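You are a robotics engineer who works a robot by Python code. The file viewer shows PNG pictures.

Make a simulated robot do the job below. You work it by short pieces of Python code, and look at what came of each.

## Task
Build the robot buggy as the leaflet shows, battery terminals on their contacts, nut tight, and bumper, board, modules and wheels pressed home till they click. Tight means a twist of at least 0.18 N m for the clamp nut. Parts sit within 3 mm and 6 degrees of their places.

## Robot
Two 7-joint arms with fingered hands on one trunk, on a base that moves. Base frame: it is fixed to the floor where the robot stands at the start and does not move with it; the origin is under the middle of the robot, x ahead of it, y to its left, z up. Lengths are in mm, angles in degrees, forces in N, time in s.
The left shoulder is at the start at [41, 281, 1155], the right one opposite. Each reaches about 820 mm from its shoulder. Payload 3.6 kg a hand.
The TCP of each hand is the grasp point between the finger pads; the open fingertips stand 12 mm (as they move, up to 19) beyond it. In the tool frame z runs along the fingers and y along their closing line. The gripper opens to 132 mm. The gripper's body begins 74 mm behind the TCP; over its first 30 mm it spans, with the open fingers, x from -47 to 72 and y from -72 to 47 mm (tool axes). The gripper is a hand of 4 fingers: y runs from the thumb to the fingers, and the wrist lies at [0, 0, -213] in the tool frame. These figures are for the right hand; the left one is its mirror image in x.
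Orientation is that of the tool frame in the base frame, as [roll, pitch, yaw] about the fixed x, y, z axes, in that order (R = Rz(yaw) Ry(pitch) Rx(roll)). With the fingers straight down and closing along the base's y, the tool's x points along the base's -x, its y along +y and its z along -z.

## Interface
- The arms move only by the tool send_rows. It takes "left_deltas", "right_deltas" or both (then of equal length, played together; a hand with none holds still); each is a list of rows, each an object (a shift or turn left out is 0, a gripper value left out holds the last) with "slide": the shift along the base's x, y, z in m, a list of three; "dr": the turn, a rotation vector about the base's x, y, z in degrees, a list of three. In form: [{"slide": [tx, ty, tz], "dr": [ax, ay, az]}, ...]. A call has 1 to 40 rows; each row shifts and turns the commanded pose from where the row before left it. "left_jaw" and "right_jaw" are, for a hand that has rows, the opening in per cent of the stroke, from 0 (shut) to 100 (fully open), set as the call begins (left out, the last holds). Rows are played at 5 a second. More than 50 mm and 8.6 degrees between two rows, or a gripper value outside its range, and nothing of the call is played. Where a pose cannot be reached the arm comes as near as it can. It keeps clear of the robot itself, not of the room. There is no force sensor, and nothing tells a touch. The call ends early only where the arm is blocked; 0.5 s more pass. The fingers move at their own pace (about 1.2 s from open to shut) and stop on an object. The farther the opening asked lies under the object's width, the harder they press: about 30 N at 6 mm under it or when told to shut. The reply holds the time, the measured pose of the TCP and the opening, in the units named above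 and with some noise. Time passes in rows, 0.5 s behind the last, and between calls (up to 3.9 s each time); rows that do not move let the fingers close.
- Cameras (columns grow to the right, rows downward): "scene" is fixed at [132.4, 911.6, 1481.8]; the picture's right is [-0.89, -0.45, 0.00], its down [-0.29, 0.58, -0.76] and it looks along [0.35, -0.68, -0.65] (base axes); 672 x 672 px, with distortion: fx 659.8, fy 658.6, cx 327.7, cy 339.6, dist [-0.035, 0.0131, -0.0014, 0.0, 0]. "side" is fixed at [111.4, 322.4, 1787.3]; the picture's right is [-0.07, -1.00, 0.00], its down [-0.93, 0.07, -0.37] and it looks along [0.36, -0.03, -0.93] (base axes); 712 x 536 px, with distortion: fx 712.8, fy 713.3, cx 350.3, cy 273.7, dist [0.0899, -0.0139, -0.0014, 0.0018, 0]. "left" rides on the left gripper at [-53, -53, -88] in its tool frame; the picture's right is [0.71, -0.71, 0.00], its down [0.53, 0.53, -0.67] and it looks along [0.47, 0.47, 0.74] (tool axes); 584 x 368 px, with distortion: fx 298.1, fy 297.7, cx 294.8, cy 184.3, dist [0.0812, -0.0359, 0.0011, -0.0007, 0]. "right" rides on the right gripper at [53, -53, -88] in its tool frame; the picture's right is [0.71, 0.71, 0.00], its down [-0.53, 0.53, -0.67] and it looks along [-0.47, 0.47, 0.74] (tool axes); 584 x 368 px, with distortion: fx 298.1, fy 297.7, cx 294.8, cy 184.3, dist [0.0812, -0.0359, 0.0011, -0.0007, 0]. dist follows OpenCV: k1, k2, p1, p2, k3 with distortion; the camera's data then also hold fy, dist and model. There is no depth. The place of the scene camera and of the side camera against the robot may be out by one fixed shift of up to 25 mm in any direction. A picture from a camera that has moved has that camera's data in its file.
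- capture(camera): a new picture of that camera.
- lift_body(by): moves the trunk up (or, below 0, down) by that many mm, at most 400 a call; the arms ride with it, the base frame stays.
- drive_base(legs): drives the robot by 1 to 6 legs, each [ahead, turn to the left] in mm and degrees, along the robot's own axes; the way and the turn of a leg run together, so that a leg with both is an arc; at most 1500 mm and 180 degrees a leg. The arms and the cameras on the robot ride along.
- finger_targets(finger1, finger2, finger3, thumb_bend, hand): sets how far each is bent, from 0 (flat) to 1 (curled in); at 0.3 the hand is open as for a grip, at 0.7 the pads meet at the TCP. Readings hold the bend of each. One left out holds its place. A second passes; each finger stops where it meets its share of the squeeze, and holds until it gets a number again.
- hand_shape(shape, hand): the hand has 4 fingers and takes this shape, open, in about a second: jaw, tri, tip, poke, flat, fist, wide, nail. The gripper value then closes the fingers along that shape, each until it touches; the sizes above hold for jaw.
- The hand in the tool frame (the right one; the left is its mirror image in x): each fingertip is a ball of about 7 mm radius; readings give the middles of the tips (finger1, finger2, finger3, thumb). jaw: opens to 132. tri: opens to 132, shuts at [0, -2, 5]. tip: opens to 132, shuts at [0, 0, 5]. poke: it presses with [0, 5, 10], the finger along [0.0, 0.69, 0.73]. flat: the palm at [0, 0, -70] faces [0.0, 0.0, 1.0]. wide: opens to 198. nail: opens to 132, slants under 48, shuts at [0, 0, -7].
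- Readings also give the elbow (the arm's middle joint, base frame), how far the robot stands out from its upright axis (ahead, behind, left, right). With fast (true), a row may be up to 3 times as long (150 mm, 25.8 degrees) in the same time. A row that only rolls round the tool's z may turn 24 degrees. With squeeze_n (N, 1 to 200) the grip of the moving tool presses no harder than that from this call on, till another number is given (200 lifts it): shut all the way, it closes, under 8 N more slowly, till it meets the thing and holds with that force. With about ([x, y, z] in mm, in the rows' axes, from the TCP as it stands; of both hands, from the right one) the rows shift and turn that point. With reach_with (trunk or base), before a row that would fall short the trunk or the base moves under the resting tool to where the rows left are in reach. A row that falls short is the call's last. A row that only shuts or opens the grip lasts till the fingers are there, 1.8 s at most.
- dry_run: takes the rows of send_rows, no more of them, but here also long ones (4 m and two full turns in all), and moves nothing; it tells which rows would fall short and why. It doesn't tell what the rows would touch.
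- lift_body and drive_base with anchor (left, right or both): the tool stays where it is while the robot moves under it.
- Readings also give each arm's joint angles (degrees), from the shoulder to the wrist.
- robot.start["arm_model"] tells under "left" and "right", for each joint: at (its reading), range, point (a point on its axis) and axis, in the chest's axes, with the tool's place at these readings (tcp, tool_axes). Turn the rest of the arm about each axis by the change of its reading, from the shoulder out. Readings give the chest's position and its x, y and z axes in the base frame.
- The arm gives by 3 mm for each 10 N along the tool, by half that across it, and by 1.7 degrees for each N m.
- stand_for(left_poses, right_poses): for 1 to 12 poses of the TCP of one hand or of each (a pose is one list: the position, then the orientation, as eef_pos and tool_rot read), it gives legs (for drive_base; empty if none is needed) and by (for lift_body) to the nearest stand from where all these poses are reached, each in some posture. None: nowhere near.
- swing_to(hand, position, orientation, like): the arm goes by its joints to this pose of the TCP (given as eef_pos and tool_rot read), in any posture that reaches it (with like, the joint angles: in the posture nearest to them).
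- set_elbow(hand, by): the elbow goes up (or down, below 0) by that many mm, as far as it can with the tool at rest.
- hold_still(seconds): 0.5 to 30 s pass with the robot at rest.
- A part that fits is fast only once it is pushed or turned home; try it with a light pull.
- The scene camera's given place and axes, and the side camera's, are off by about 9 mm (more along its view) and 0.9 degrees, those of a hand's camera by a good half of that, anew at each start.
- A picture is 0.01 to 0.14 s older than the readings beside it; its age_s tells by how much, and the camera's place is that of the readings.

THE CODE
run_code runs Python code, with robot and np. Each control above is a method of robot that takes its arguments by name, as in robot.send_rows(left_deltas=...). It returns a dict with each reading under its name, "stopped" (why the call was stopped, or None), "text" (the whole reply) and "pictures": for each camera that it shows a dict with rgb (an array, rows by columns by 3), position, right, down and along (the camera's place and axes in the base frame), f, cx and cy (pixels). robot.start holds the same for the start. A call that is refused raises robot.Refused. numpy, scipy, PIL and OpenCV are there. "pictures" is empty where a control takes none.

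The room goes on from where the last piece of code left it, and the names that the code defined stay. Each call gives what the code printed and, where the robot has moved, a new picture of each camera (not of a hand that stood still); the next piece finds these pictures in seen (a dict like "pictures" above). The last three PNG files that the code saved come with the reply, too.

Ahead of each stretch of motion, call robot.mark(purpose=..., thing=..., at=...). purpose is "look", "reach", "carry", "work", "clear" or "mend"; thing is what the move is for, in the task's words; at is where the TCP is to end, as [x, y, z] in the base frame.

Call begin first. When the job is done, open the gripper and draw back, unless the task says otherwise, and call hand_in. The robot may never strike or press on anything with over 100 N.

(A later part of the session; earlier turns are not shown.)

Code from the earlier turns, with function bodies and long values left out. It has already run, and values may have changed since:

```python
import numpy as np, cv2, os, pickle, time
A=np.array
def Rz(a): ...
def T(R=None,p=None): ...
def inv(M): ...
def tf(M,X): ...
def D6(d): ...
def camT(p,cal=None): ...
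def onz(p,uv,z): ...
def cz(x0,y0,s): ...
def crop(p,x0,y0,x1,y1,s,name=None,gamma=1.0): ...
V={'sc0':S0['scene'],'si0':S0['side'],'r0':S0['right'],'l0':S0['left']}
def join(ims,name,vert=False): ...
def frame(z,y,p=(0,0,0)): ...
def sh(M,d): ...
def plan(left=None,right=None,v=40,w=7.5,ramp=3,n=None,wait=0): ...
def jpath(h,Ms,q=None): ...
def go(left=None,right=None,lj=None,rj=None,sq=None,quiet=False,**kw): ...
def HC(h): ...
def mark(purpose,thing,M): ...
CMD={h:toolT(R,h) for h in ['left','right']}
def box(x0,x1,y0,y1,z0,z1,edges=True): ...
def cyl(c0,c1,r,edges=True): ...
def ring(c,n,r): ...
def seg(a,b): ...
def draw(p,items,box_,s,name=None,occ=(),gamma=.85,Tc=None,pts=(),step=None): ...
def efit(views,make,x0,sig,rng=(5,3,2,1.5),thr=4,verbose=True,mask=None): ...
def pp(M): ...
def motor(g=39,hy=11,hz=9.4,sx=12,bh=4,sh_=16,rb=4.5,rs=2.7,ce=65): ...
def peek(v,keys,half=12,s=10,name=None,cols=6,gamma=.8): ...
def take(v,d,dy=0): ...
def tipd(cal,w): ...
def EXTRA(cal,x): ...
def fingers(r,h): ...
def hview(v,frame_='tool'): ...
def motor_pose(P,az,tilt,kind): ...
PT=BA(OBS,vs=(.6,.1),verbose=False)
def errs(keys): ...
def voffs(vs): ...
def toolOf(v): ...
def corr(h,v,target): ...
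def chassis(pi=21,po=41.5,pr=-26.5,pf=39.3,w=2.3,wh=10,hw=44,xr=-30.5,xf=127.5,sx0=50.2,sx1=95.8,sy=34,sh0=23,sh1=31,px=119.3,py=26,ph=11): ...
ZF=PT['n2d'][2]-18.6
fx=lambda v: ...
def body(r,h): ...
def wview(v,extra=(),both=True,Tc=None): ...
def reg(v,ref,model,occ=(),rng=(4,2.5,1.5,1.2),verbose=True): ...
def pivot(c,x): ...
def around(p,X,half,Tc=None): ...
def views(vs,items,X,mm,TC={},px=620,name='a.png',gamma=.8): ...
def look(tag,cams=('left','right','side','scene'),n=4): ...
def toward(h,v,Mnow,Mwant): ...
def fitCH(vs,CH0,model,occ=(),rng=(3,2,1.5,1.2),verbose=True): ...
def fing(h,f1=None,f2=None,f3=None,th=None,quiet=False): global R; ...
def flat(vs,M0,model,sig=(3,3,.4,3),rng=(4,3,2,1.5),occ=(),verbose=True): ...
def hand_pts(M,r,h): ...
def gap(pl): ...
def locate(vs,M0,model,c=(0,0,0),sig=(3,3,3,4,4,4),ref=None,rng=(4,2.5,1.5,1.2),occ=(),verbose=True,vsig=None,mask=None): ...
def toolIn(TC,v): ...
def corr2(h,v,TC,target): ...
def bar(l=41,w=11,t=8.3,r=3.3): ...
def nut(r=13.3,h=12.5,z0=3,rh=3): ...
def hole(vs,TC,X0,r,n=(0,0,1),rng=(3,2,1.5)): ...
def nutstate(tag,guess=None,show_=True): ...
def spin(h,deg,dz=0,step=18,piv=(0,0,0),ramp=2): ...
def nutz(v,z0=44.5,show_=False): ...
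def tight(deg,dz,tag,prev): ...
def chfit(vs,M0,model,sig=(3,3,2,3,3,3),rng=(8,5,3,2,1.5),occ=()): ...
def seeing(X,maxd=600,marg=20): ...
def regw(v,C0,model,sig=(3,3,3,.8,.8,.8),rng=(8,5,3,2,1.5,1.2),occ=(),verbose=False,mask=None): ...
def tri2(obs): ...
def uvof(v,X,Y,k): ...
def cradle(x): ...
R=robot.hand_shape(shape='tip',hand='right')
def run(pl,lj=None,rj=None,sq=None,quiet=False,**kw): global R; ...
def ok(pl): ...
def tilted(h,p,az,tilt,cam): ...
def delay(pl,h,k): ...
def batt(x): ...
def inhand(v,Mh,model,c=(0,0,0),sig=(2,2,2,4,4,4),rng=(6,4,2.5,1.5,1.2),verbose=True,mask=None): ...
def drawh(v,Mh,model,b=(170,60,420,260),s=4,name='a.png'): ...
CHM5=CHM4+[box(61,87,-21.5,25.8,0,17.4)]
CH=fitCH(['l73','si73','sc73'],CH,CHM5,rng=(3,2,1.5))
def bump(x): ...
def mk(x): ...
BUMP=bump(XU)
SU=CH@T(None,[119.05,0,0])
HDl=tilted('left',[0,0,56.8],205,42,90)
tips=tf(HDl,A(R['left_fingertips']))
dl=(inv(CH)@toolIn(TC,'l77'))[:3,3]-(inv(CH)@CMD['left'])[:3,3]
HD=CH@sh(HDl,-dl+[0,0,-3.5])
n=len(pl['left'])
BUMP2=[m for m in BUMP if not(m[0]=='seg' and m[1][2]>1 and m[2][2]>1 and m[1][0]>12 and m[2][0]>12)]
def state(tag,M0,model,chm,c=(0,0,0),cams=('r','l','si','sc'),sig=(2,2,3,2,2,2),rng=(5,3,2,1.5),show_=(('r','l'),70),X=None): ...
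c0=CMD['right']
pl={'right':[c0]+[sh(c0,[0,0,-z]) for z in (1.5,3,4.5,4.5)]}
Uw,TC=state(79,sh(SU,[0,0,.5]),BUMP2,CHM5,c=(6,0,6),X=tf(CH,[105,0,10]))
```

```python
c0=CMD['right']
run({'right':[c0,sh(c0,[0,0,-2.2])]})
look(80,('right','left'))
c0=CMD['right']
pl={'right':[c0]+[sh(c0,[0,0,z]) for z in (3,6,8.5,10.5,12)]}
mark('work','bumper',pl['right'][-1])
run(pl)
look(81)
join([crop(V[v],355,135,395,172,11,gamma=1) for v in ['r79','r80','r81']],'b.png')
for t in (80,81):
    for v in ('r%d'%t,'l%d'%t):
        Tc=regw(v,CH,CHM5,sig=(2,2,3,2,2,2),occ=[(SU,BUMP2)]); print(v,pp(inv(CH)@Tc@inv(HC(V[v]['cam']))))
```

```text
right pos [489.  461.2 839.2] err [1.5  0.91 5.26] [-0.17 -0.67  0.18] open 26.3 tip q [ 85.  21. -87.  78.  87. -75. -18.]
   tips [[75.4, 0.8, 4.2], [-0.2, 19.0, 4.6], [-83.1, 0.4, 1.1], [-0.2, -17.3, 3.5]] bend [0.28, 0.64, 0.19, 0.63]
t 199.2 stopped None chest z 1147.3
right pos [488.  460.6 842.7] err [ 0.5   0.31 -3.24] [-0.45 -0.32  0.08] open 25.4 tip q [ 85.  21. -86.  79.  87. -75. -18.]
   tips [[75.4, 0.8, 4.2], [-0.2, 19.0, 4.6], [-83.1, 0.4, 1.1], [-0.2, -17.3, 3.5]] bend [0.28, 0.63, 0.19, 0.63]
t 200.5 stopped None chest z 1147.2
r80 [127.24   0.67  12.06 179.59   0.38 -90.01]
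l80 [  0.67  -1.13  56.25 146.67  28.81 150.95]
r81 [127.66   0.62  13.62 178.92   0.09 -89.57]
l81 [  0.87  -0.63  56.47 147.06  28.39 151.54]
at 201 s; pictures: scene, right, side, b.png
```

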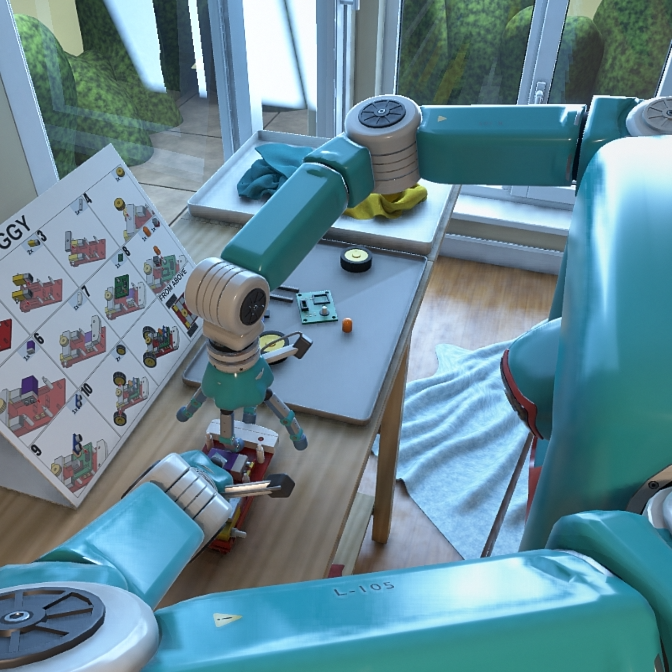

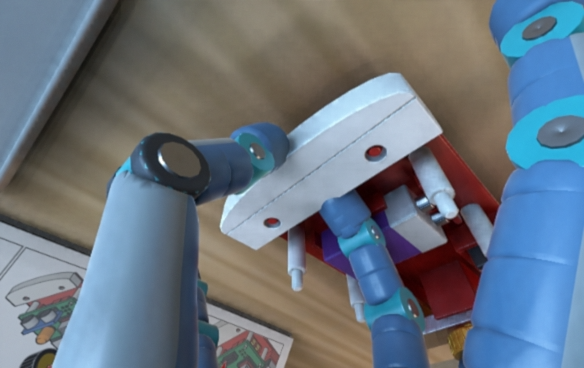

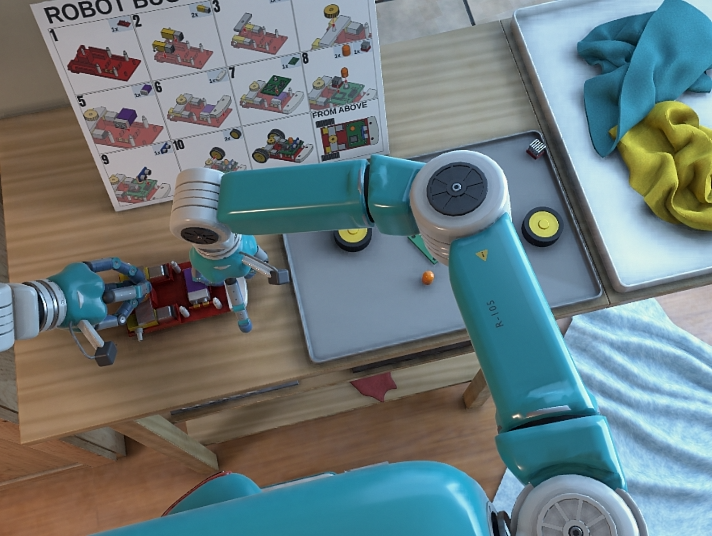

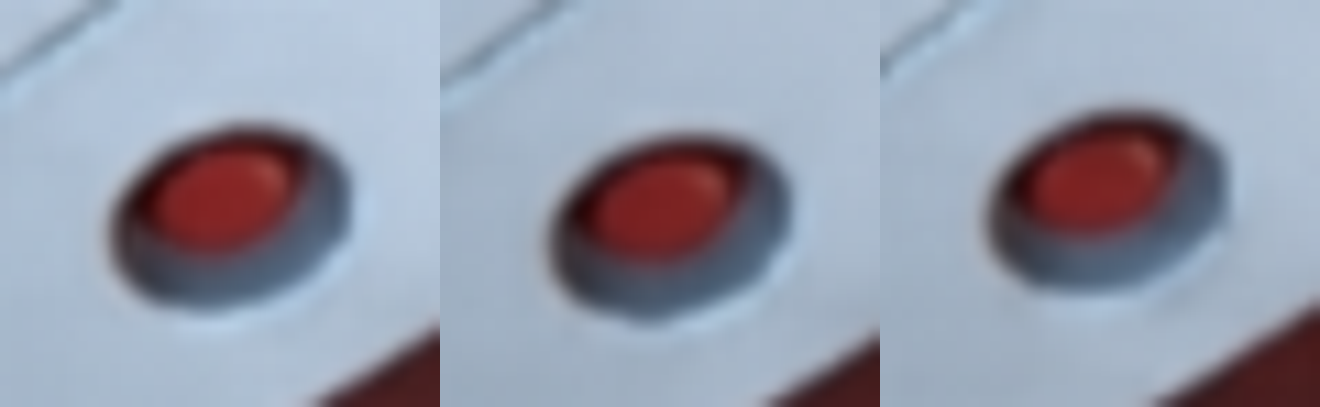

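```python
def frame_(x0,x1,y0,y1,z0,z1,t):
    return [box(x0,x0+t,y0,y1,z0,z1,False),box(x1-t,x1,y0,y1,z0,z1,False),box(x0,x1,y0,y0+t,z0,z1,False),box(x0,x1,y1-t,y1,z0,z1,False)]+\
      [seg(a,b) for d in (0,t) for z in (z0,z1) for a,b in (([x0+d,y0+d,z],[x1-d,y0+d,z]),([x1-d,y0+d,z],[x1-d,y1-d,z]),([x1-d,y1-d,z],[x0+d,y1-d,z]),([x0+d,y1-d,z],[x0+d,y0+d,z]))]+\
      [seg([a,b,z0],[a,b,z1]) for a in(x0,x1) for b in(y0,y1)]
def board(x):
    a,b,t,hr, qx,qy,qw,qh,qt, sx,sa,sb,sh_,st, px,py,pr,ph,br,bh=x
    m=[box(-a,a,-b,b,0,t)]+[ring([i*23,j*34,t],[0,0,1],hr) for i in(1,-1) for j in(1,-1)]
    m+=frame_(qx-qw,qx+qw,qy-qw,qy+qw,t,t+qh,qt)+frame_(sx-sa,sx+sa,-sb,sb,t,t+sh_,st)
    m+=[cyl([px,py,t],[px,py,t+ph],pr),cyl([px,py,t],[px,py,t+bh],br)]
    return m
P4=A([PT[k] for k in('bA','bB','bC','bD')]); d=(P4[0]+P4[3]-P4[1]-P4[2]); BD=T(Rz(np.degrees(np.arctan2(d[1],d[0]))),[*P4.mean(0)[:2],ZF]); print(pp(BD),tf(inv(BD),P4))
p=V['si66']; half=int(65*p['f']/np.linalg.norm(camT(p)[:3,3]-A([537,160,818.]))); b=around(p,A([537,160,818.]),half); u=cz(b[0],b[1],350/half)
print('square',tf(inv(BD),onz(p,[u(458,250),u(562,348),u(462,418),u(358,325)],ZF+7.5)))
print('slot',tf(inv(BD),onz(p,[u(313,207),u(356,247),u(260,318),u(218,280)],ZF+10)))
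print('post',tf(inv(BD),onz(p,[u(310,458)],ZF+4.5)),tf(inv(BD),onz(p,[u(321,434)],ZF+17)))
```

```text
[537.59 159.86 813.06   0.     0.    35.81] [[ 23.14 -34.     4.8 ]
 [-22.89 -33.9    4.48]
 [-23.44  33.9    4.44]
 [ 23.19  34.     4.73]]
square [[  2.52 -26.24   7.5 ]
 [-23.71 -27.07   7.5 ]
 [-22.11  -4.15   7.5 ]
 [  3.31  -2.49   7.5 ]]
slot [[ 25.1  -11.24  10.  ]
 [ 14.21 -11.71  10.  ]
 [ 15.06  10.87  10.  ]
 [ 25.5   11.53  10.  ]]
post [-9.5  20.56  4.5 ] [-10.48  20.59  17.  ]
at 201 s; pictures: none, as the robot has not moved
```

```python
fx=['si66','si65' ,'sc66','sc69']; hv=['r7','r12','r25','r27','r28','r3','r73','r74']; hv=[v for v in hv if 'R' in V[v]]; vs=fx+hv
x0=[28.5,39.5,4,3, -10,-15,12.8,3.8,2.4, 20,5.4,11.3,6.5,2.5, -9.8,20.5,3.7,13,7.3,1]
def mk(x):
    M=BD@T(Rz(x[2]),[x[0],x[1],0]); m=board(x[3:23]); return [(M,m)]*4+[(sh(M,x[23+3*i:26+3*i]),m) for i in range(len(hv))]
x=efit([wview(v) for v in vs],mk,[0,0,0]+x0+[0]*3*len(hv),[2,2,3]+[1.2]*20+[.5]*3*len(hv),rng=(4,3,2,1.5,1.2))
XD=x[3:23].copy(); BOARD=board(XD); BD=BD@T(Rz(x[2]),[x[0],x[1],0]); print(pp(BD))
print(dict(zip('a b t hr qx qy qw qh qt sx sa sb sh st px py pr ph br bh'.split(),XD.round(2))))
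TC={v:sh(camT(V[v]),-x[23+3*i:26+3*i]) for i,v in enumerate(hv)}
views(['si66','sc66','r7'],[(BD,BOARD)],tf(BD,[0,0,6]),52,TC,px=470)
views(['r12','r25','r73'],[(BD,BOARD)],tf(BD,[0,0,6]),52,TC,px=470,name='b.png')
```

```text
fit [ -0.39  -0.38   0.19  28.83  39.96   3.58   2.78 -10.98 -15.03  12.07   3.47   0.02  20.38   5.91  11.43   6.72   3.13  -9.8   21.16   3.98  11.37   7.82
   0.2   -0.17   1.19   0.25  -0.83   0.1    0.96   0.21   0.21   0.58   0.21   0.66   0.96  -0.25   0.55  -0.38  -0.04   0.29  -0.29  -0.8    0.23   0.63
   0.63   1.34   1.84] | n [(343, 350), (0, 0), (337, 343), (335, 343), (494, 557), (359, 409), (241, 250), (282, 306), (234, 255), (162, 462), (314, 375), (153, 183)] med px [0.27, None, 0.29, 0.28, 0.22, 0.17, 0.16, 0.19, 0.2, 0.4, 0.23, 0.19]
[537.49 159.32 813.06   0.     0.    36.  ]
{'a': np.float64(28.83), 'b': np.float64(39.96), 't': np.float64(3.58), 'hr': np.float64(2.78), 'qx': np.float64(-10.98), 'qy': np.float64(-15.03), 'qw': np.float64(12.07), 'qh': np.float64(3.47), 'qt': np.float64(0.02), 'sx': np.float64(20.38), 'sa': np.float64(5.91), 'sb': np.float64(11.43), 'sh': np.float64(6.72), 'st': np.float64(3.13), 'px': np.float64(-9.8), 'py': np.float64(21.16), 'pr': np.float64(3.98), 'ph': np.float64(11.37), 'br': np.float64(7.82), 'bh': np.float64(0.2)}
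at 201 s; pictures: a.png, b.png
```

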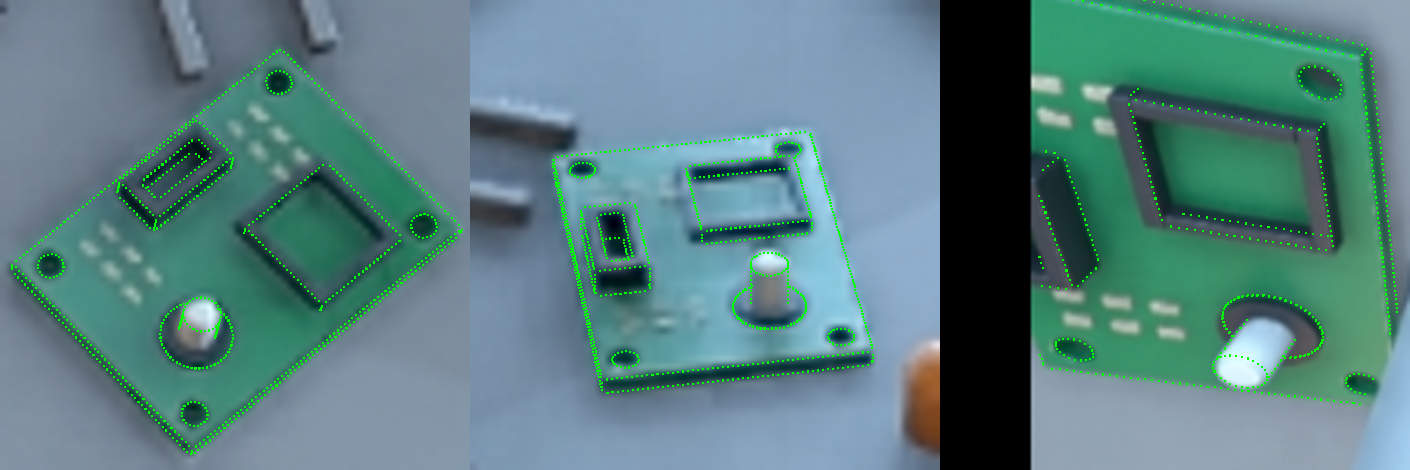

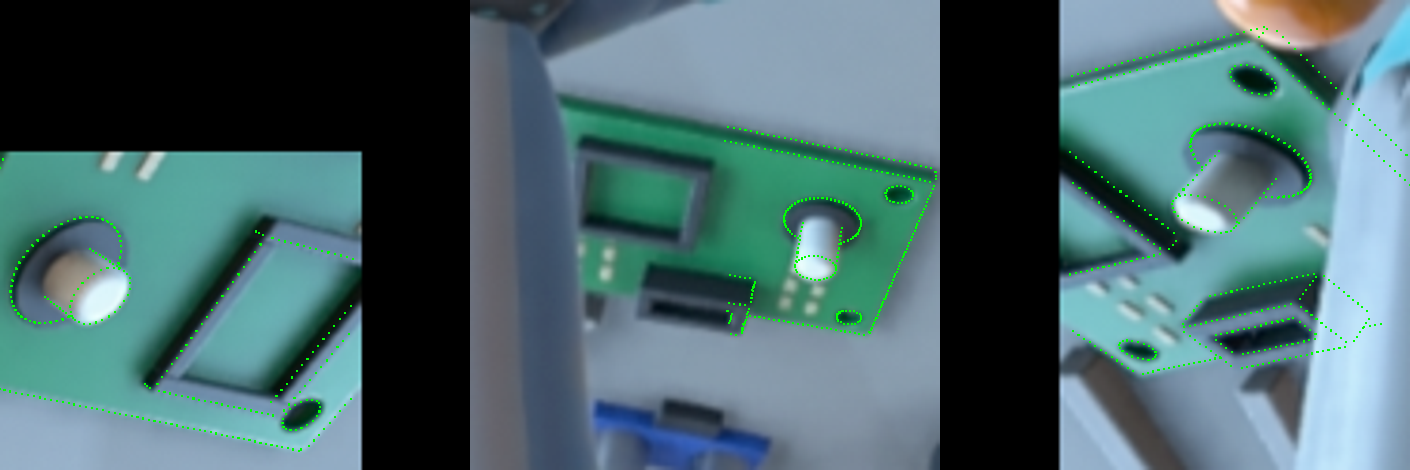

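```python
c0=CMD['right']; c1=sh(c0,[0,0,-4.2])
mark('clear','bumper',sh(c1,[0,0,45]))
run({'right':[c0,sh(c0,[0,0,-2]),c1]},quiet=True)
GD=frame([0,0,-1],[1,0,0],[20.4,5,16.2]); G=BD@GD; HOV=sh(G,[0,0,42]); print(pp(G))
up=sh(c1,[0,0,48])
pl=plan(right=[up,sh(HOV,[-10,45,12]),HOV],v=40,w=8); pl['right']=[c1]+pl['right']
gap(pl); print(jpath('right',pl['right'])[::4].round(0))
mark('reach','board',HOV)
run(pl,rj=38,sq=20)
look(82)
Uw,TC=state(82,SU,BUMP2,CHM5,c=(6,0,6),cams=('si','sc'),show_=None)
CHM6=CHM5+[box(110.9,129,-46,46,0,12.1)]
Tc=reg('r82',BD,BOARD,rng=(6,4,2.5,1.5)); TC={'r82':Tc}; print('tool in board',pp(inv(BD)@toolIn(TC,'r82')),pp(inv(BD)@CMD['right']))
draw(V['r82'],[(BD,BOARD)],(170,0,440,230),4.4,'a.png',Tc=Tc,occ=wview('r82',Tc=Tc)[2][:1])
```

```text
[551.06 175.36 829.26 180.     0.   126.  ]
hand gap [ 54.  54.  53.  53.  63.  92. 121. 152. 179. 198. 217. 238. 260. 288. 308. 317.]
lowest L [858. 858. 858. 858. 858. 858. 858. 858. 858. 858. 858. 858. 858. 858. 858. 858.]
lowest R [821. 821. 830. 851. 869. 868. 868. 867. 866. 865. 865. 864. 863. 858. 853. 851.]
[[ 85.  21. -86.  78.  87. -75. -18.   0.]
 [ 88.  25. -83.  83.  91. -79. -15.   0.]
 [ 84.  43. -84.  94.  90. -77.   8.   0.]
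 [ 80.  58. -84.  97.  91. -75.  25.   0.]]
right pos [552.9 176.  868.9] err [ 1.84  0.64 -2.36] [-0.2  0.1 -0.1] open 38.5 tip q [ 78.  64. -86.  95.  92. -72.  20.]
   tips [[92.5, -0.1, -7.6], [-0.2, 25.9, 5.4], [-95.7, 0.4, -9.2], [-0.4, -26.0, 4.4]] bend [0.08, 0.58, 0.06, 0.58]
t 205.6 stopped None chest z 1147.3
fit [ 0.16  0.06  1.22 -0.01  0.65 -0.1 ] | n [(94, 94), (94, 94), (94, 94), (102, 105), (102, 105), (102, 105)] med px [0.13, 0.13, 0.13, 0.13, 0.13, 0.13]
part in chassis [119.14   0.07   1.28  -0.01   0.65  -0.1 ]
fit [-0.68  0.73  0.51  0.06 -0.13  0.05] | n [(751, 776)] med px [0.4]
tool in board [  20.9     4.73   54.63 -179.66    0.07   89.86] [ 20.4   5.   58.2 180.    0.   90. ]
at 206 s; pictures: scene, right, side, a.png
```

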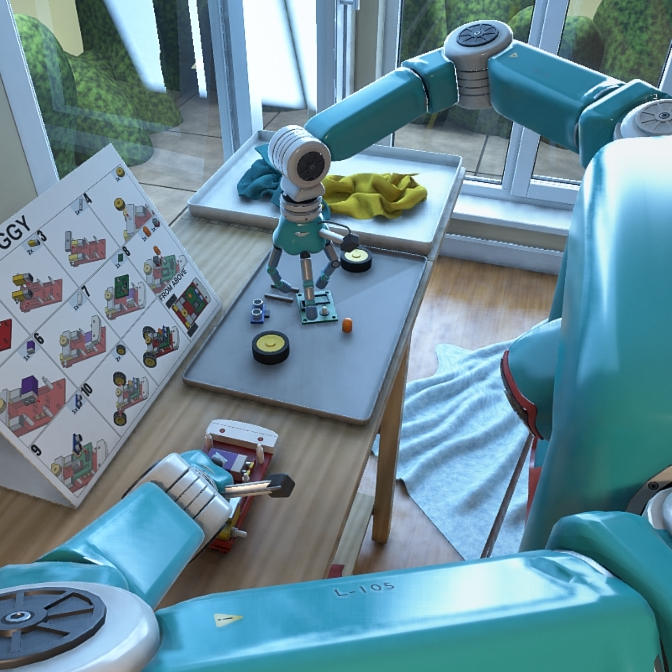

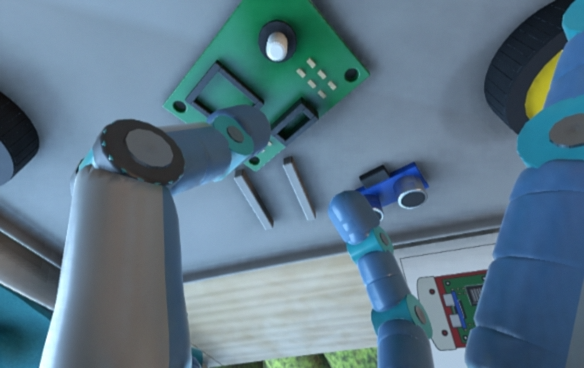

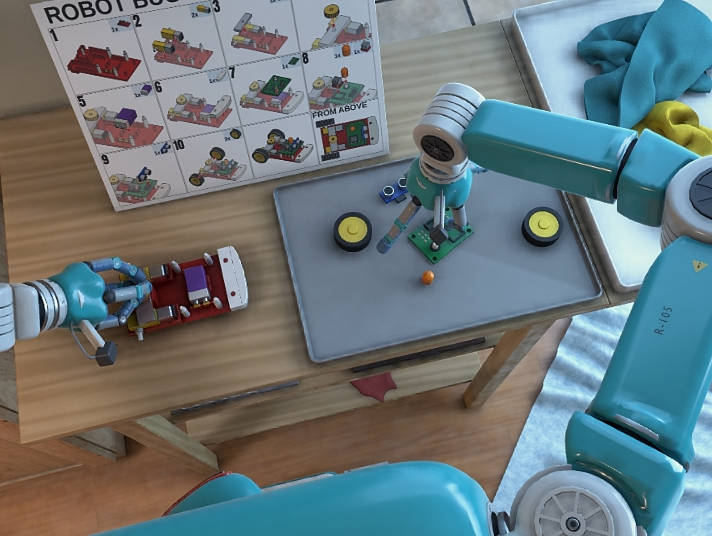

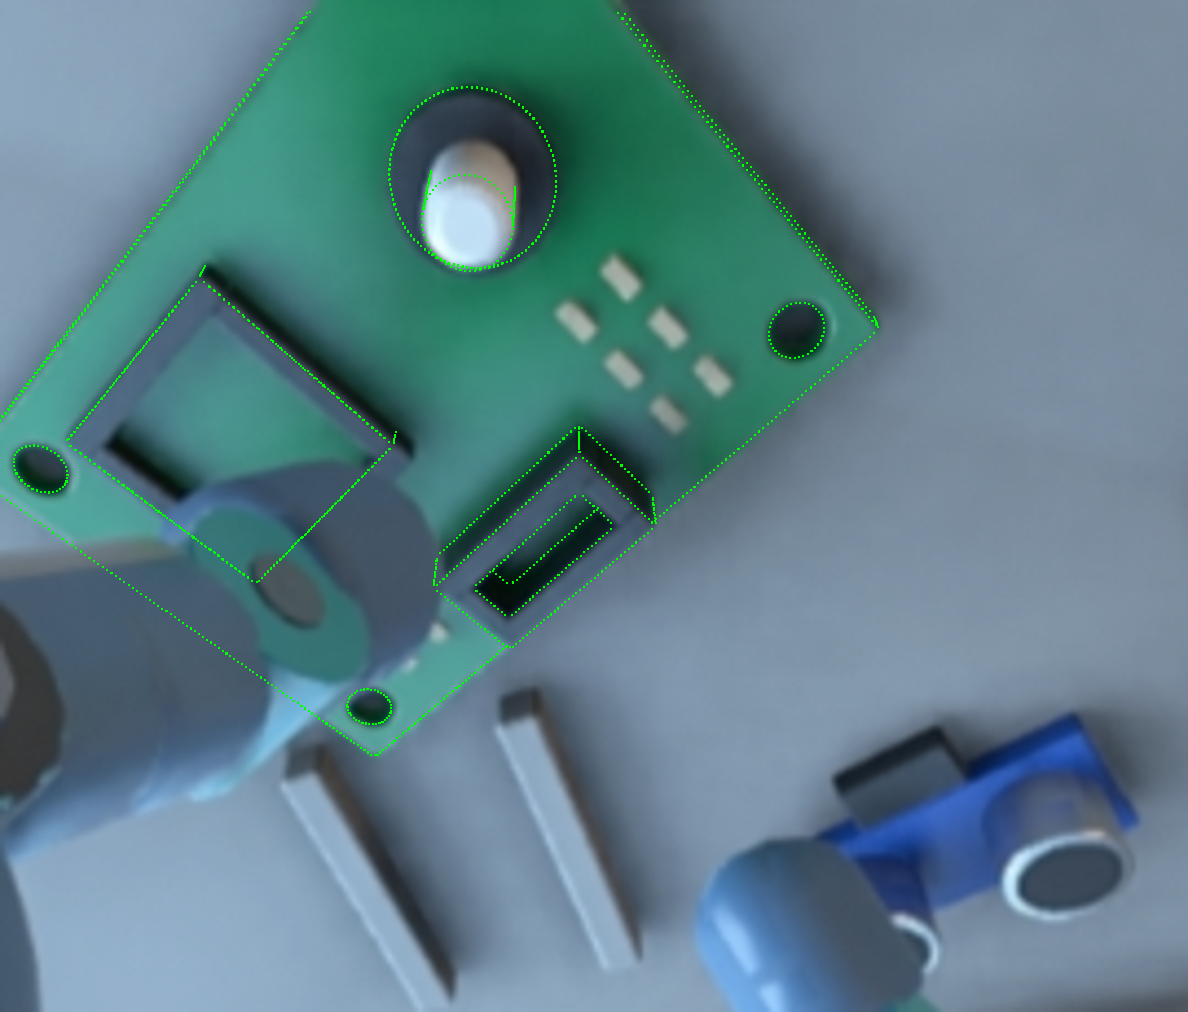

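```python
def board(x):
    a,b,t,hr, qx,qy,qw,qv,qh,qt, sx,sa,sb,sh_,st, px,py,pr,ph,br,bh=x
    m=[box(-a,a,-b,b,0,t)]+[ring([i*23,j*34,t],[0,0,1],hr) for i in(1,-1) for j in(1,-1)]
    m+=frame_(qx-qw,qx+qw,qy-qv,qy+qv,t,t+qh,qt)+frame_(sx-sa,sx+sa,-sb,sb,t,t+sh_,st)
    m+=[cyl([px,py,t],[px,py,t+ph],pr),cyl([px,py,t],[px,py,t+bh],br)]
    return m
fx=['si66','si82' ,'sc66','sc69']; hv=['r7','r12','r25','r27','r28','r73','r74','r82']; vs=fx+hv
x0=[28.8,40,3.6,3, -10,-15,13.3,12.3,3.8,2.7, 20.4,5.9,11.4,6.7,3, -9.8,21.2,4,11.5,7.8,.8]
def mk(x):
    M=BD@T(Rz(x[2]),[x[0],x[1],0]); m=board(x[3:24]); return [(M,m)]*4+[(sh(M,x[24+3*i:27+3*i]),m) for i in range(len(hv))]
s0=[-.17,1.19,.25,-.83,.1,.96,.21,.21,.58,.21,.66,.96,-.25,.55,-.38,-.8,.23,.63,.63,1.34,1.84,-.68,.73,.51]
x=efit([wview(v) for v in vs],mk,[0,0,0]+x0+s0,[2,2,3]+[.6]*21+[.4]*3*len(hv),rng=(2,1.5,1.2))
XD=x[3:24].copy(); BOARD=board(XD); BD=BD@T(Rz(x[2]),[x[0],x[1],0]); print(pp(BD))
print({k:float(v) for k,v in zip('a b t hr qx qy qw qv qh qt sx sa sb sh st px py pr ph br bh'.split(),XD.round(2))})
Tc=reg('r82',BD,BOARD,rng=(4,2.5,1.5)); TC={'r82':Tc}; print('tool in board',pp(inv(BD)@toolIn(TC,'r82')),pp(inv(BD)@CMD['right']))
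join([draw(V['r82'],[(BD,BOARD)],(160,0,380,180),3.8,None,Tc=Tc,occ=wview('r82',Tc=Tc)[2][:1]),draw(V['r7'],[(sh(BD,x[24:27]),BOARD)],around(V['r7'],tf(BD,[0,0,5]),75),4.4,None)],'a.png')
```

```text
fit [  0.03  -0.09   0.07  28.99  39.93   3.58   2.85  -9.94 -14.89  13.4   12.33   3.67   2.67  20.24   5.91  11.4    6.69   2.99  -9.91  21.21   4.03  11.13
   7.89   0.23  -0.18   1.46   0.23  -0.85   0.35   1.26   0.24   0.33   0.61   0.12   0.6    1.09  -0.09   0.8   -0.47  -0.91   0.41   0.81   0.27   1.6
   2.03  -0.51   0.91   0.41] | n [(356, 376), (162, 167), (341, 344), (339, 344), (552, 579), (386, 426), (240, 255), (298, 319), (235, 258), (309, 376), (156, 183), (815, 858)] med px [0.26, 0.28, 0.3, 0.3, 0.21, 0.19, 0.19, 0.23, 0.21, 0.21, 0.22, 0.24]
[537.57 159.27 813.06   0.     0.    36.07]
{'a': 28.99, 'b': 39.93, 't': 3.58, 'hr': 2.85, 'qx': -9.94, 'qy': -14.89, 'qw': 13.4, 'qv': 12.33, 'qh': 3.67, 'qt': 2.67, 'sx': 20.24, 'sa': 5.91, 'sb': 11.4, 'sh': 6.69, 'st': 2.99, 'px': -9.91, 'py': 21.21, 'pr': 4.03, 'ph': 11.13, 'br': 7.89, 'bh': 0.23}
fit [-0.55  0.84  0.37  0.05 -0.09  0.01] | n [(837, 855)] med px [0.26]
tool in board [  20.71    4.78   54.77 -179.7     0.08   89.83] [ 20.38   5.06  58.2  180.     0.    89.93]
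at 206 s; pictures: a.png
```

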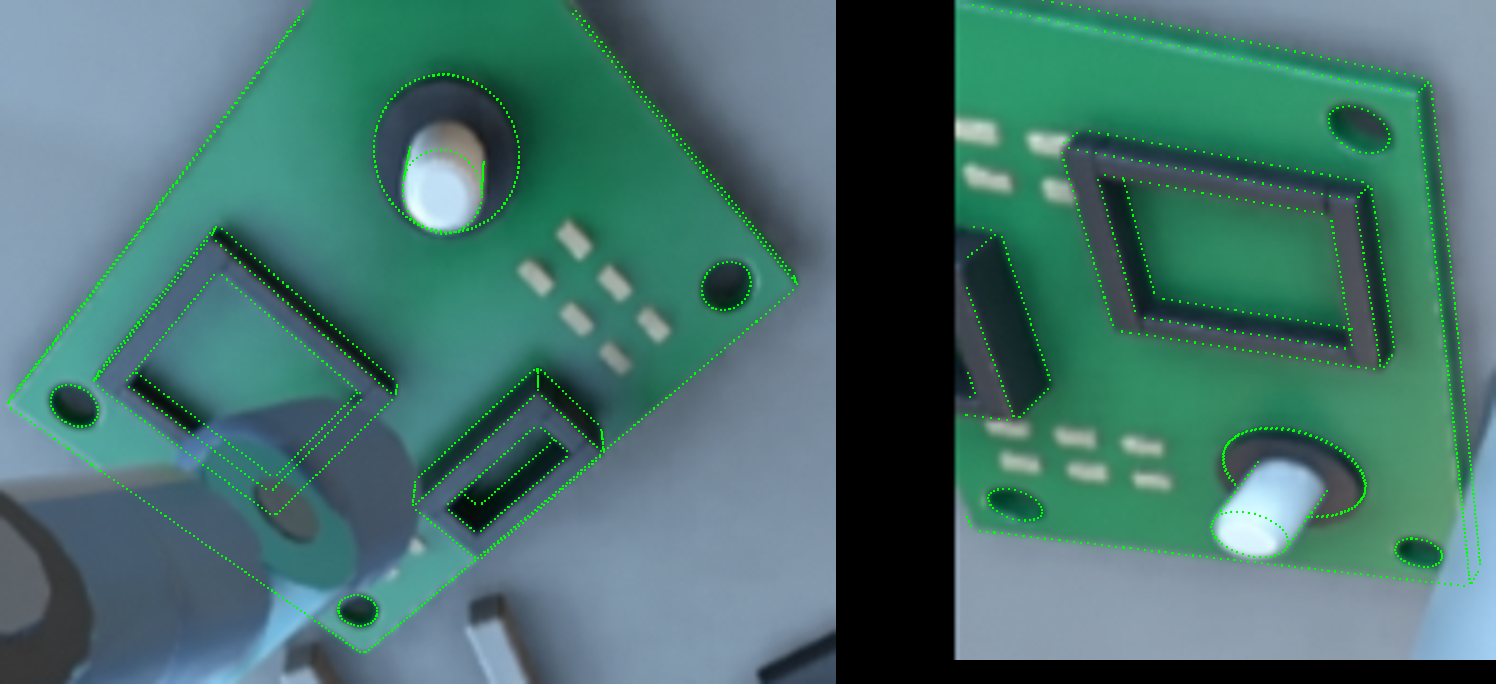

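```python
M=sh(CMD['right'],BD[:3,:3]@[-.3,.5,-37.6])
mark('reach','board',M)
go(right=M,rj=19,v=14)
look(83,('right',))
Tc=reg('r83',BD,BOARD,rng=(6,4,2.5,1.5)); Gn=inv(BD)@Tc@inv(HC('right')); print('tool in board',pp(Gn))
draw(V['r83'],[(BD,BOARD)],(130,0,420,230),4,'a.png',Tc=Tc,occ=wview('r83',Tc=Tc)[2][:1])
```

```text
right pos [551.9 177.  833.2] err [ 1.38  1.41 -0.46] [-0.2  0.1 -0.1] open 17.8 tip q [ 75.  61. -87.  93.  89. -69.  20.]
   tips [[95.8, -0.1, -7.9], [0.1, 11.9, 4.4], [-94.8, 0.1, -7.7], [-0.3, -14.2, 3.8]] bend [0.07, 0.68, 0.07, 0.64]
t 206.9 stopped None chest z 1147.3
fit [-1.45 -1.34  0.75  0.01  0.04  0.02] | n [(831, 877)] med px [0.28]
tool in board [  21.85    5.08   18.74 -179.8     0.1    89.83]
at 207 s; pictures: scene, right, side, a.png
```

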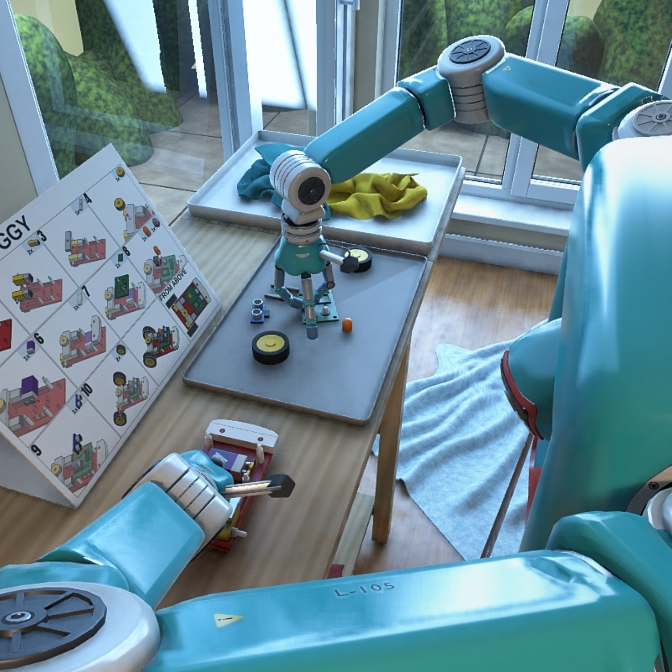

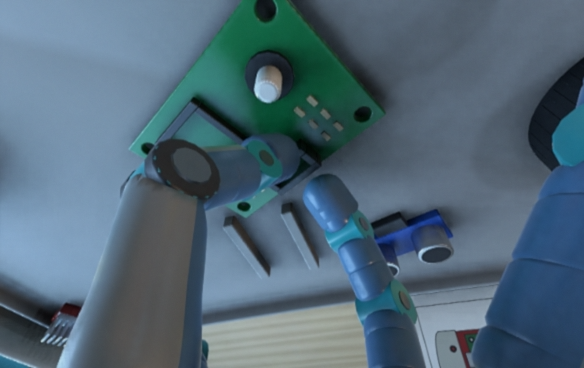

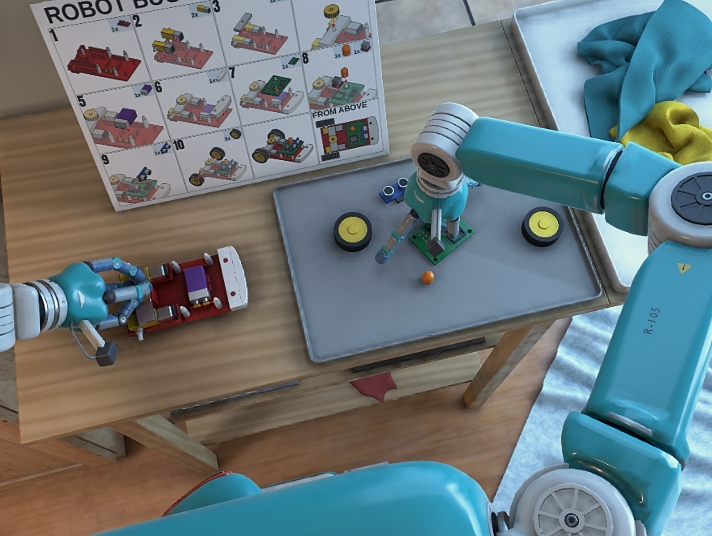

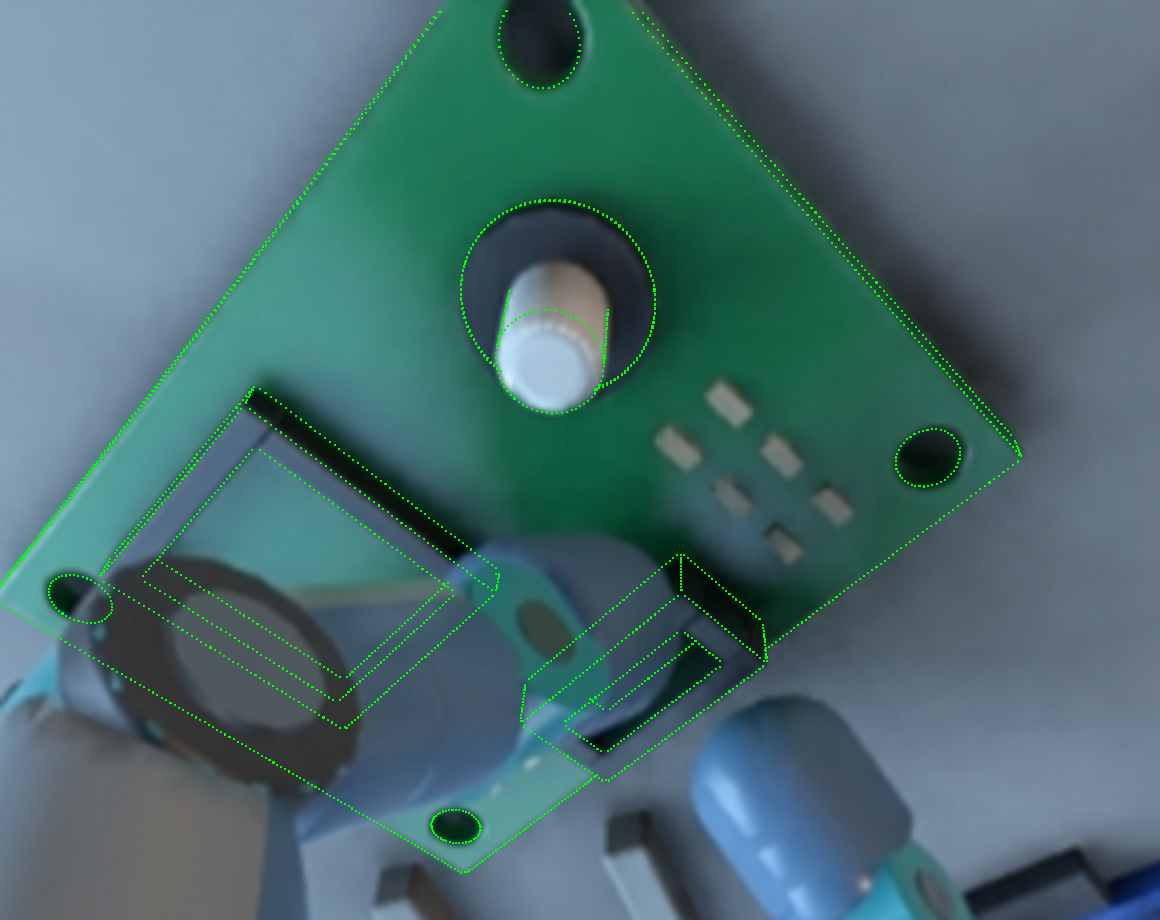

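```python
M=sh(CMD['right'],BD[:3,:3]@[-1.3,1.3,-.8])
mark('mend','board',M)
run({'right':[CMD['right'],sh(M,[0,0,.8]),M]},rj=24)
look(84,('right',))
Tc=reg('r84',BD,BOARD,rng=(6,4,2.5,1.5)); Gn=inv(BD)@Tc@inv(HC('right')); print('tool in board',pp(Gn))
draw(V['r84'],[(BD,BOARD)],(130,0,420,230),4,'a.png',Tc=Tc,occ=wview('r84',Tc=Tc)[2][:1])
```

```text
right pos [548.9 177.2 831.2] err [ 0.19  1.33 -1.66] [-0.2  0.1 -0.1] open 23.0 tip q [ 75.  62. -88.  94.  89. -69.  20.]
   tips [[96.5, 0.2, -9.4], [0.4, 17.4, 4.8], [-94.8, 0.1, -7.7], [-0.3, -18.9, 4.9]] bend [0.06, 0.63, 0.07, 0.63]
t 207.7 stopped None chest z 1147.3
fit [-1.7   0.4  -0.63  0.07 -0.   -0.03] | n [(869, 924)] med px [0.31]
tool in board [  19.92    6.67   17.05 -179.87    0.12   89.78]
at 208 s; pictures: scene, right, side, a.png
```

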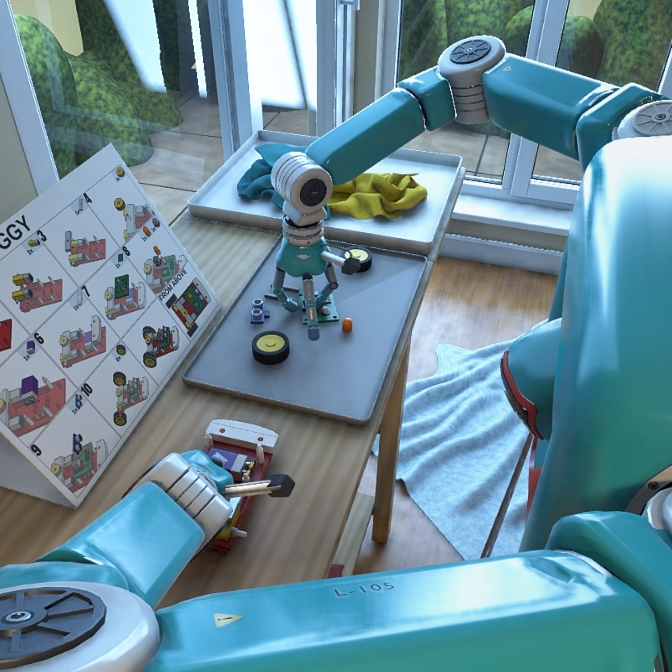

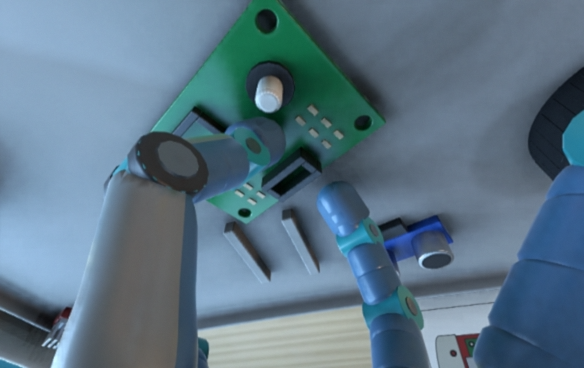

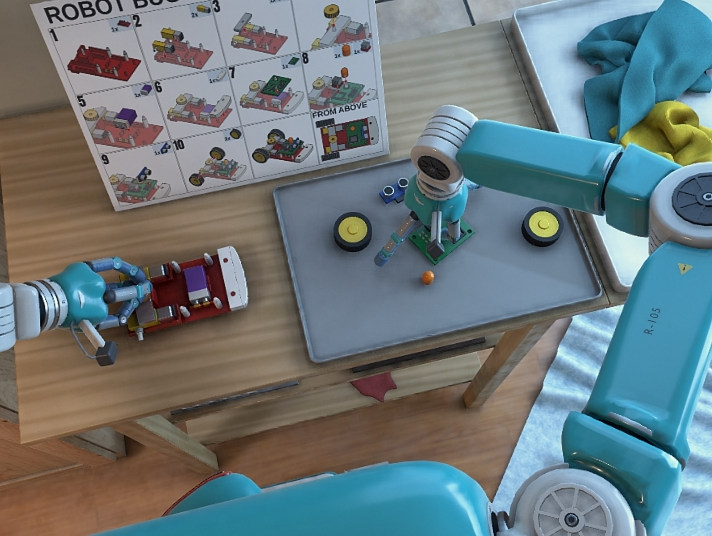

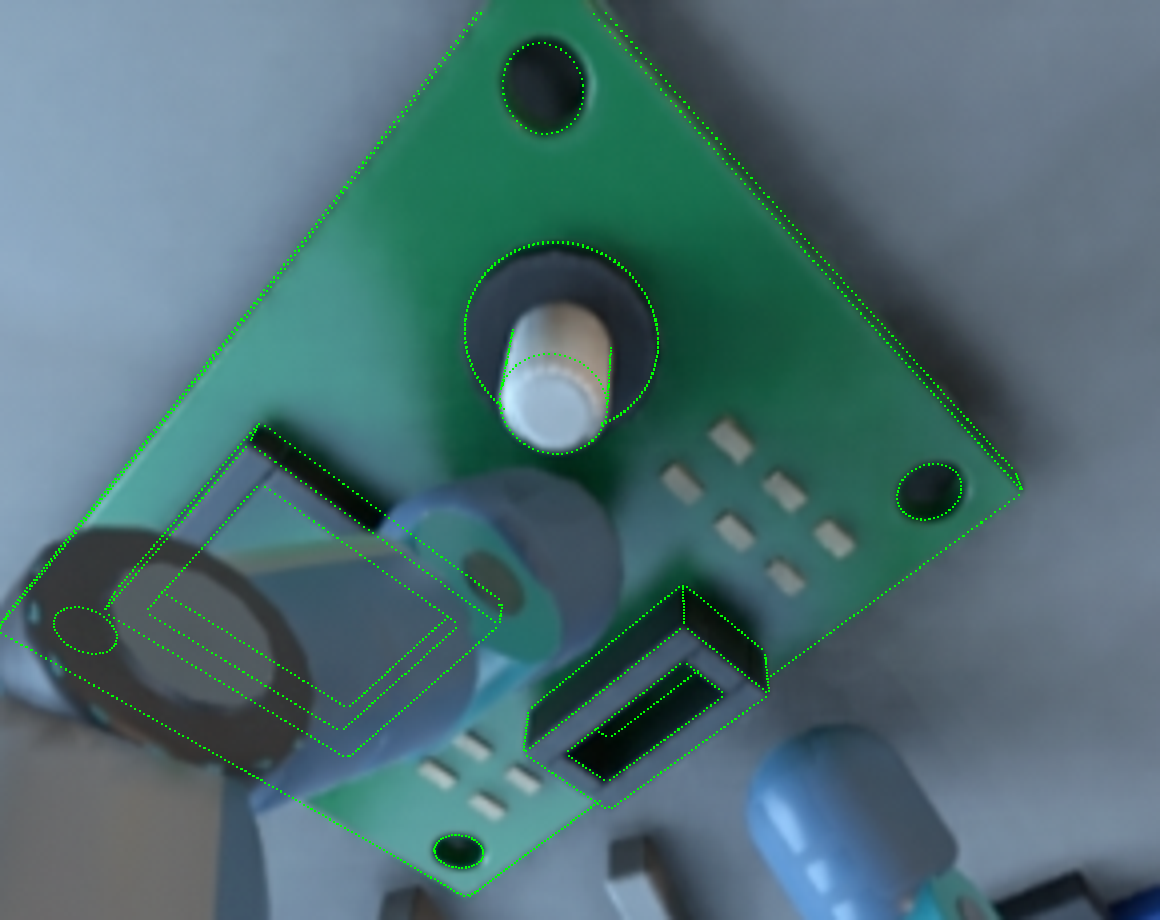

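```python
M=sh(CMD['right'],BD[:3,:3]@[.5,-1.2,-1.4])
mark('reach','board',M)
run({'right':[CMD['right'],M,M]},rj=0,sq=14)
look(85,('right',))
Dh=inhand('r85',inv(sh(Gn,[.5,-1.2,-1.4])),BOARD,c=(20,5,10)); print('tool in board',pp(inv(Dh)))
drawh('r85',Dh,BOARD,(130,0,420,230))
```

```text
right pos [549.6 176.1 831.2] err [-0.22  0.9  -0.26] [-0.2  0.1 -0.1] open 3.6 tip q [ 75.  62. -87.  94.  89. -69.  20.]
   tips [[96.5, 0.2, -9.4], [0.0, 12.1, 6.7], [-96.3, 0.0, -8.8], [0.2, -11.2, 6.5]] bend [0.06, 0.66, 0.05, 0.69]
t 208.5 stopped None chest z 1147.3
fit [ 1.44 -0.22 -1.69  0.11 -0.07 -0.03] | n [(762, 858)] med px [0.29]
tool in board [  18.98    5.7    17.34 -179.8     0.23   89.81]
at 208 s; pictures: scene, right, side, a.png
```

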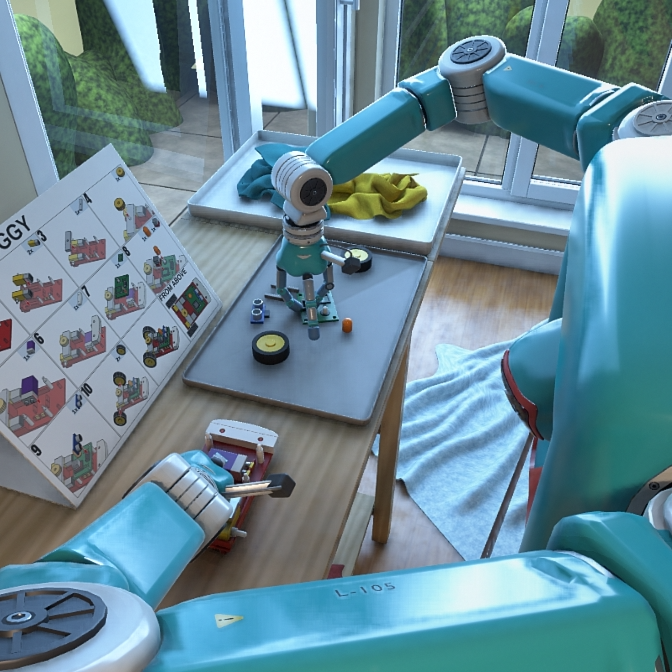

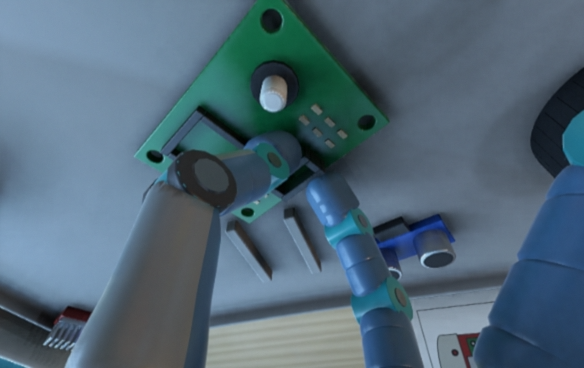

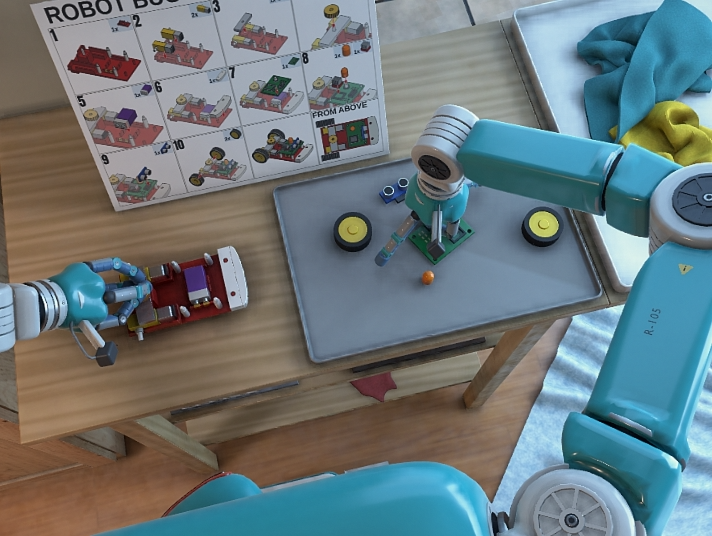

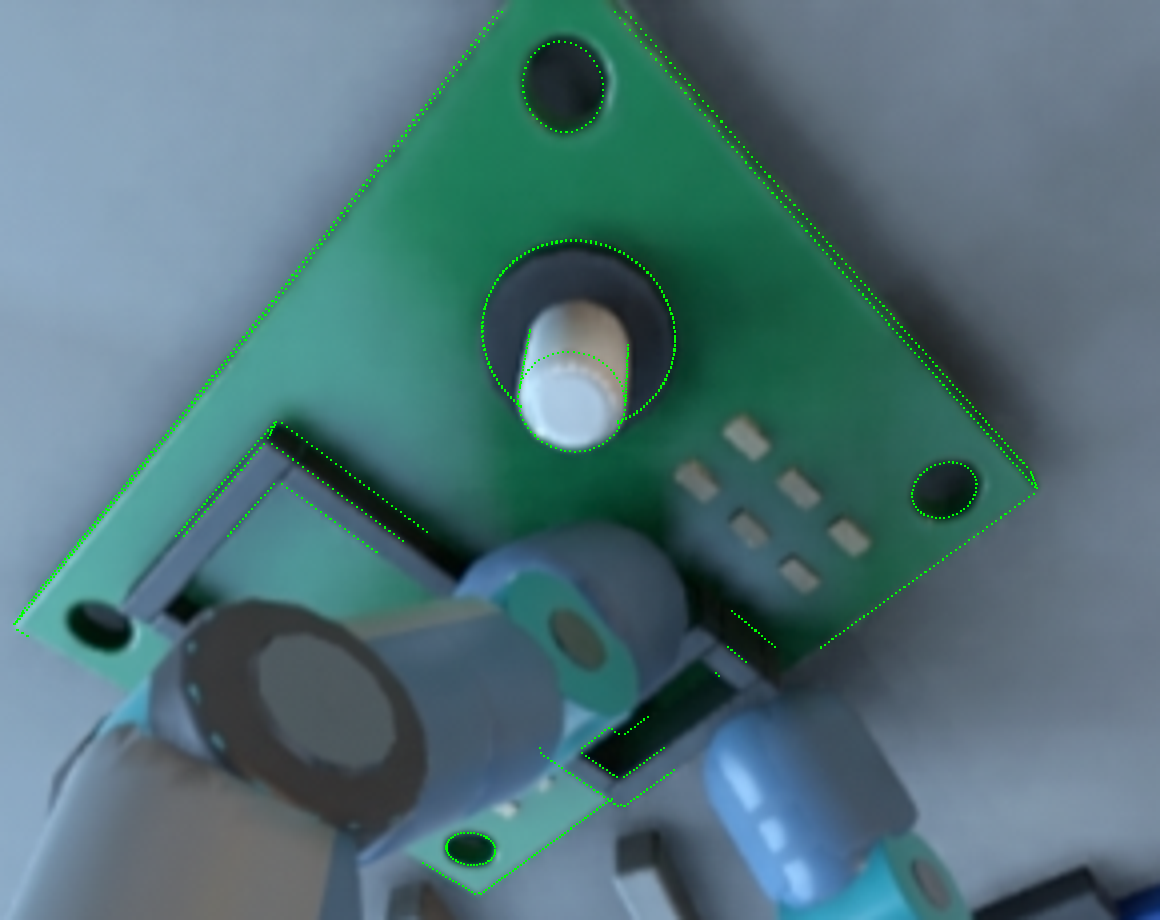

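```python
c0=CMD['right']
mark('carry','board',sh(c0,[0,0,14]))
run({'right':[c0]+[sh(c0,[0,0,z]) for z in (1,2,2.3,2.6,4,7,11,14)]},rj=0,sq=14)
look(86,('right','side','scene'))
Dh=inhand('r86',Dh,BOARD,c=(20,5,10),rng=(10,6,4,2.5,1.5)); print('tool in board',pp(inv(Dh)))
drawh('r86',Dh,BOARD,(130,0,420,230))
```

```text
right pos [550.  176.1 846.4] err [0.18 0.9  0.94] [-0.2  0.1 -0.1] open 6.3 tip q [ 76.  62. -87.  95.  90. -70.  20.]
   tips [[75.7, 0.1, 3.8], [0.5, 6.0, 2.6], [-75.7, -0.1, 4.2], [0.0, -5.9, 3.4]] bend [0.28, 0.71, 0.26, 0.68]
t 210.6 stopped None chest z 1147.3
fit [-2.43 -0.   -2.37 -0.13 -0.11  0.09] | n [(776, 811)] med px [0.26]
tool in board [  21.43    5.68   19.71 -179.69    0.1    89.72]
at 211 s; pictures: scene, right, side, a.png
```

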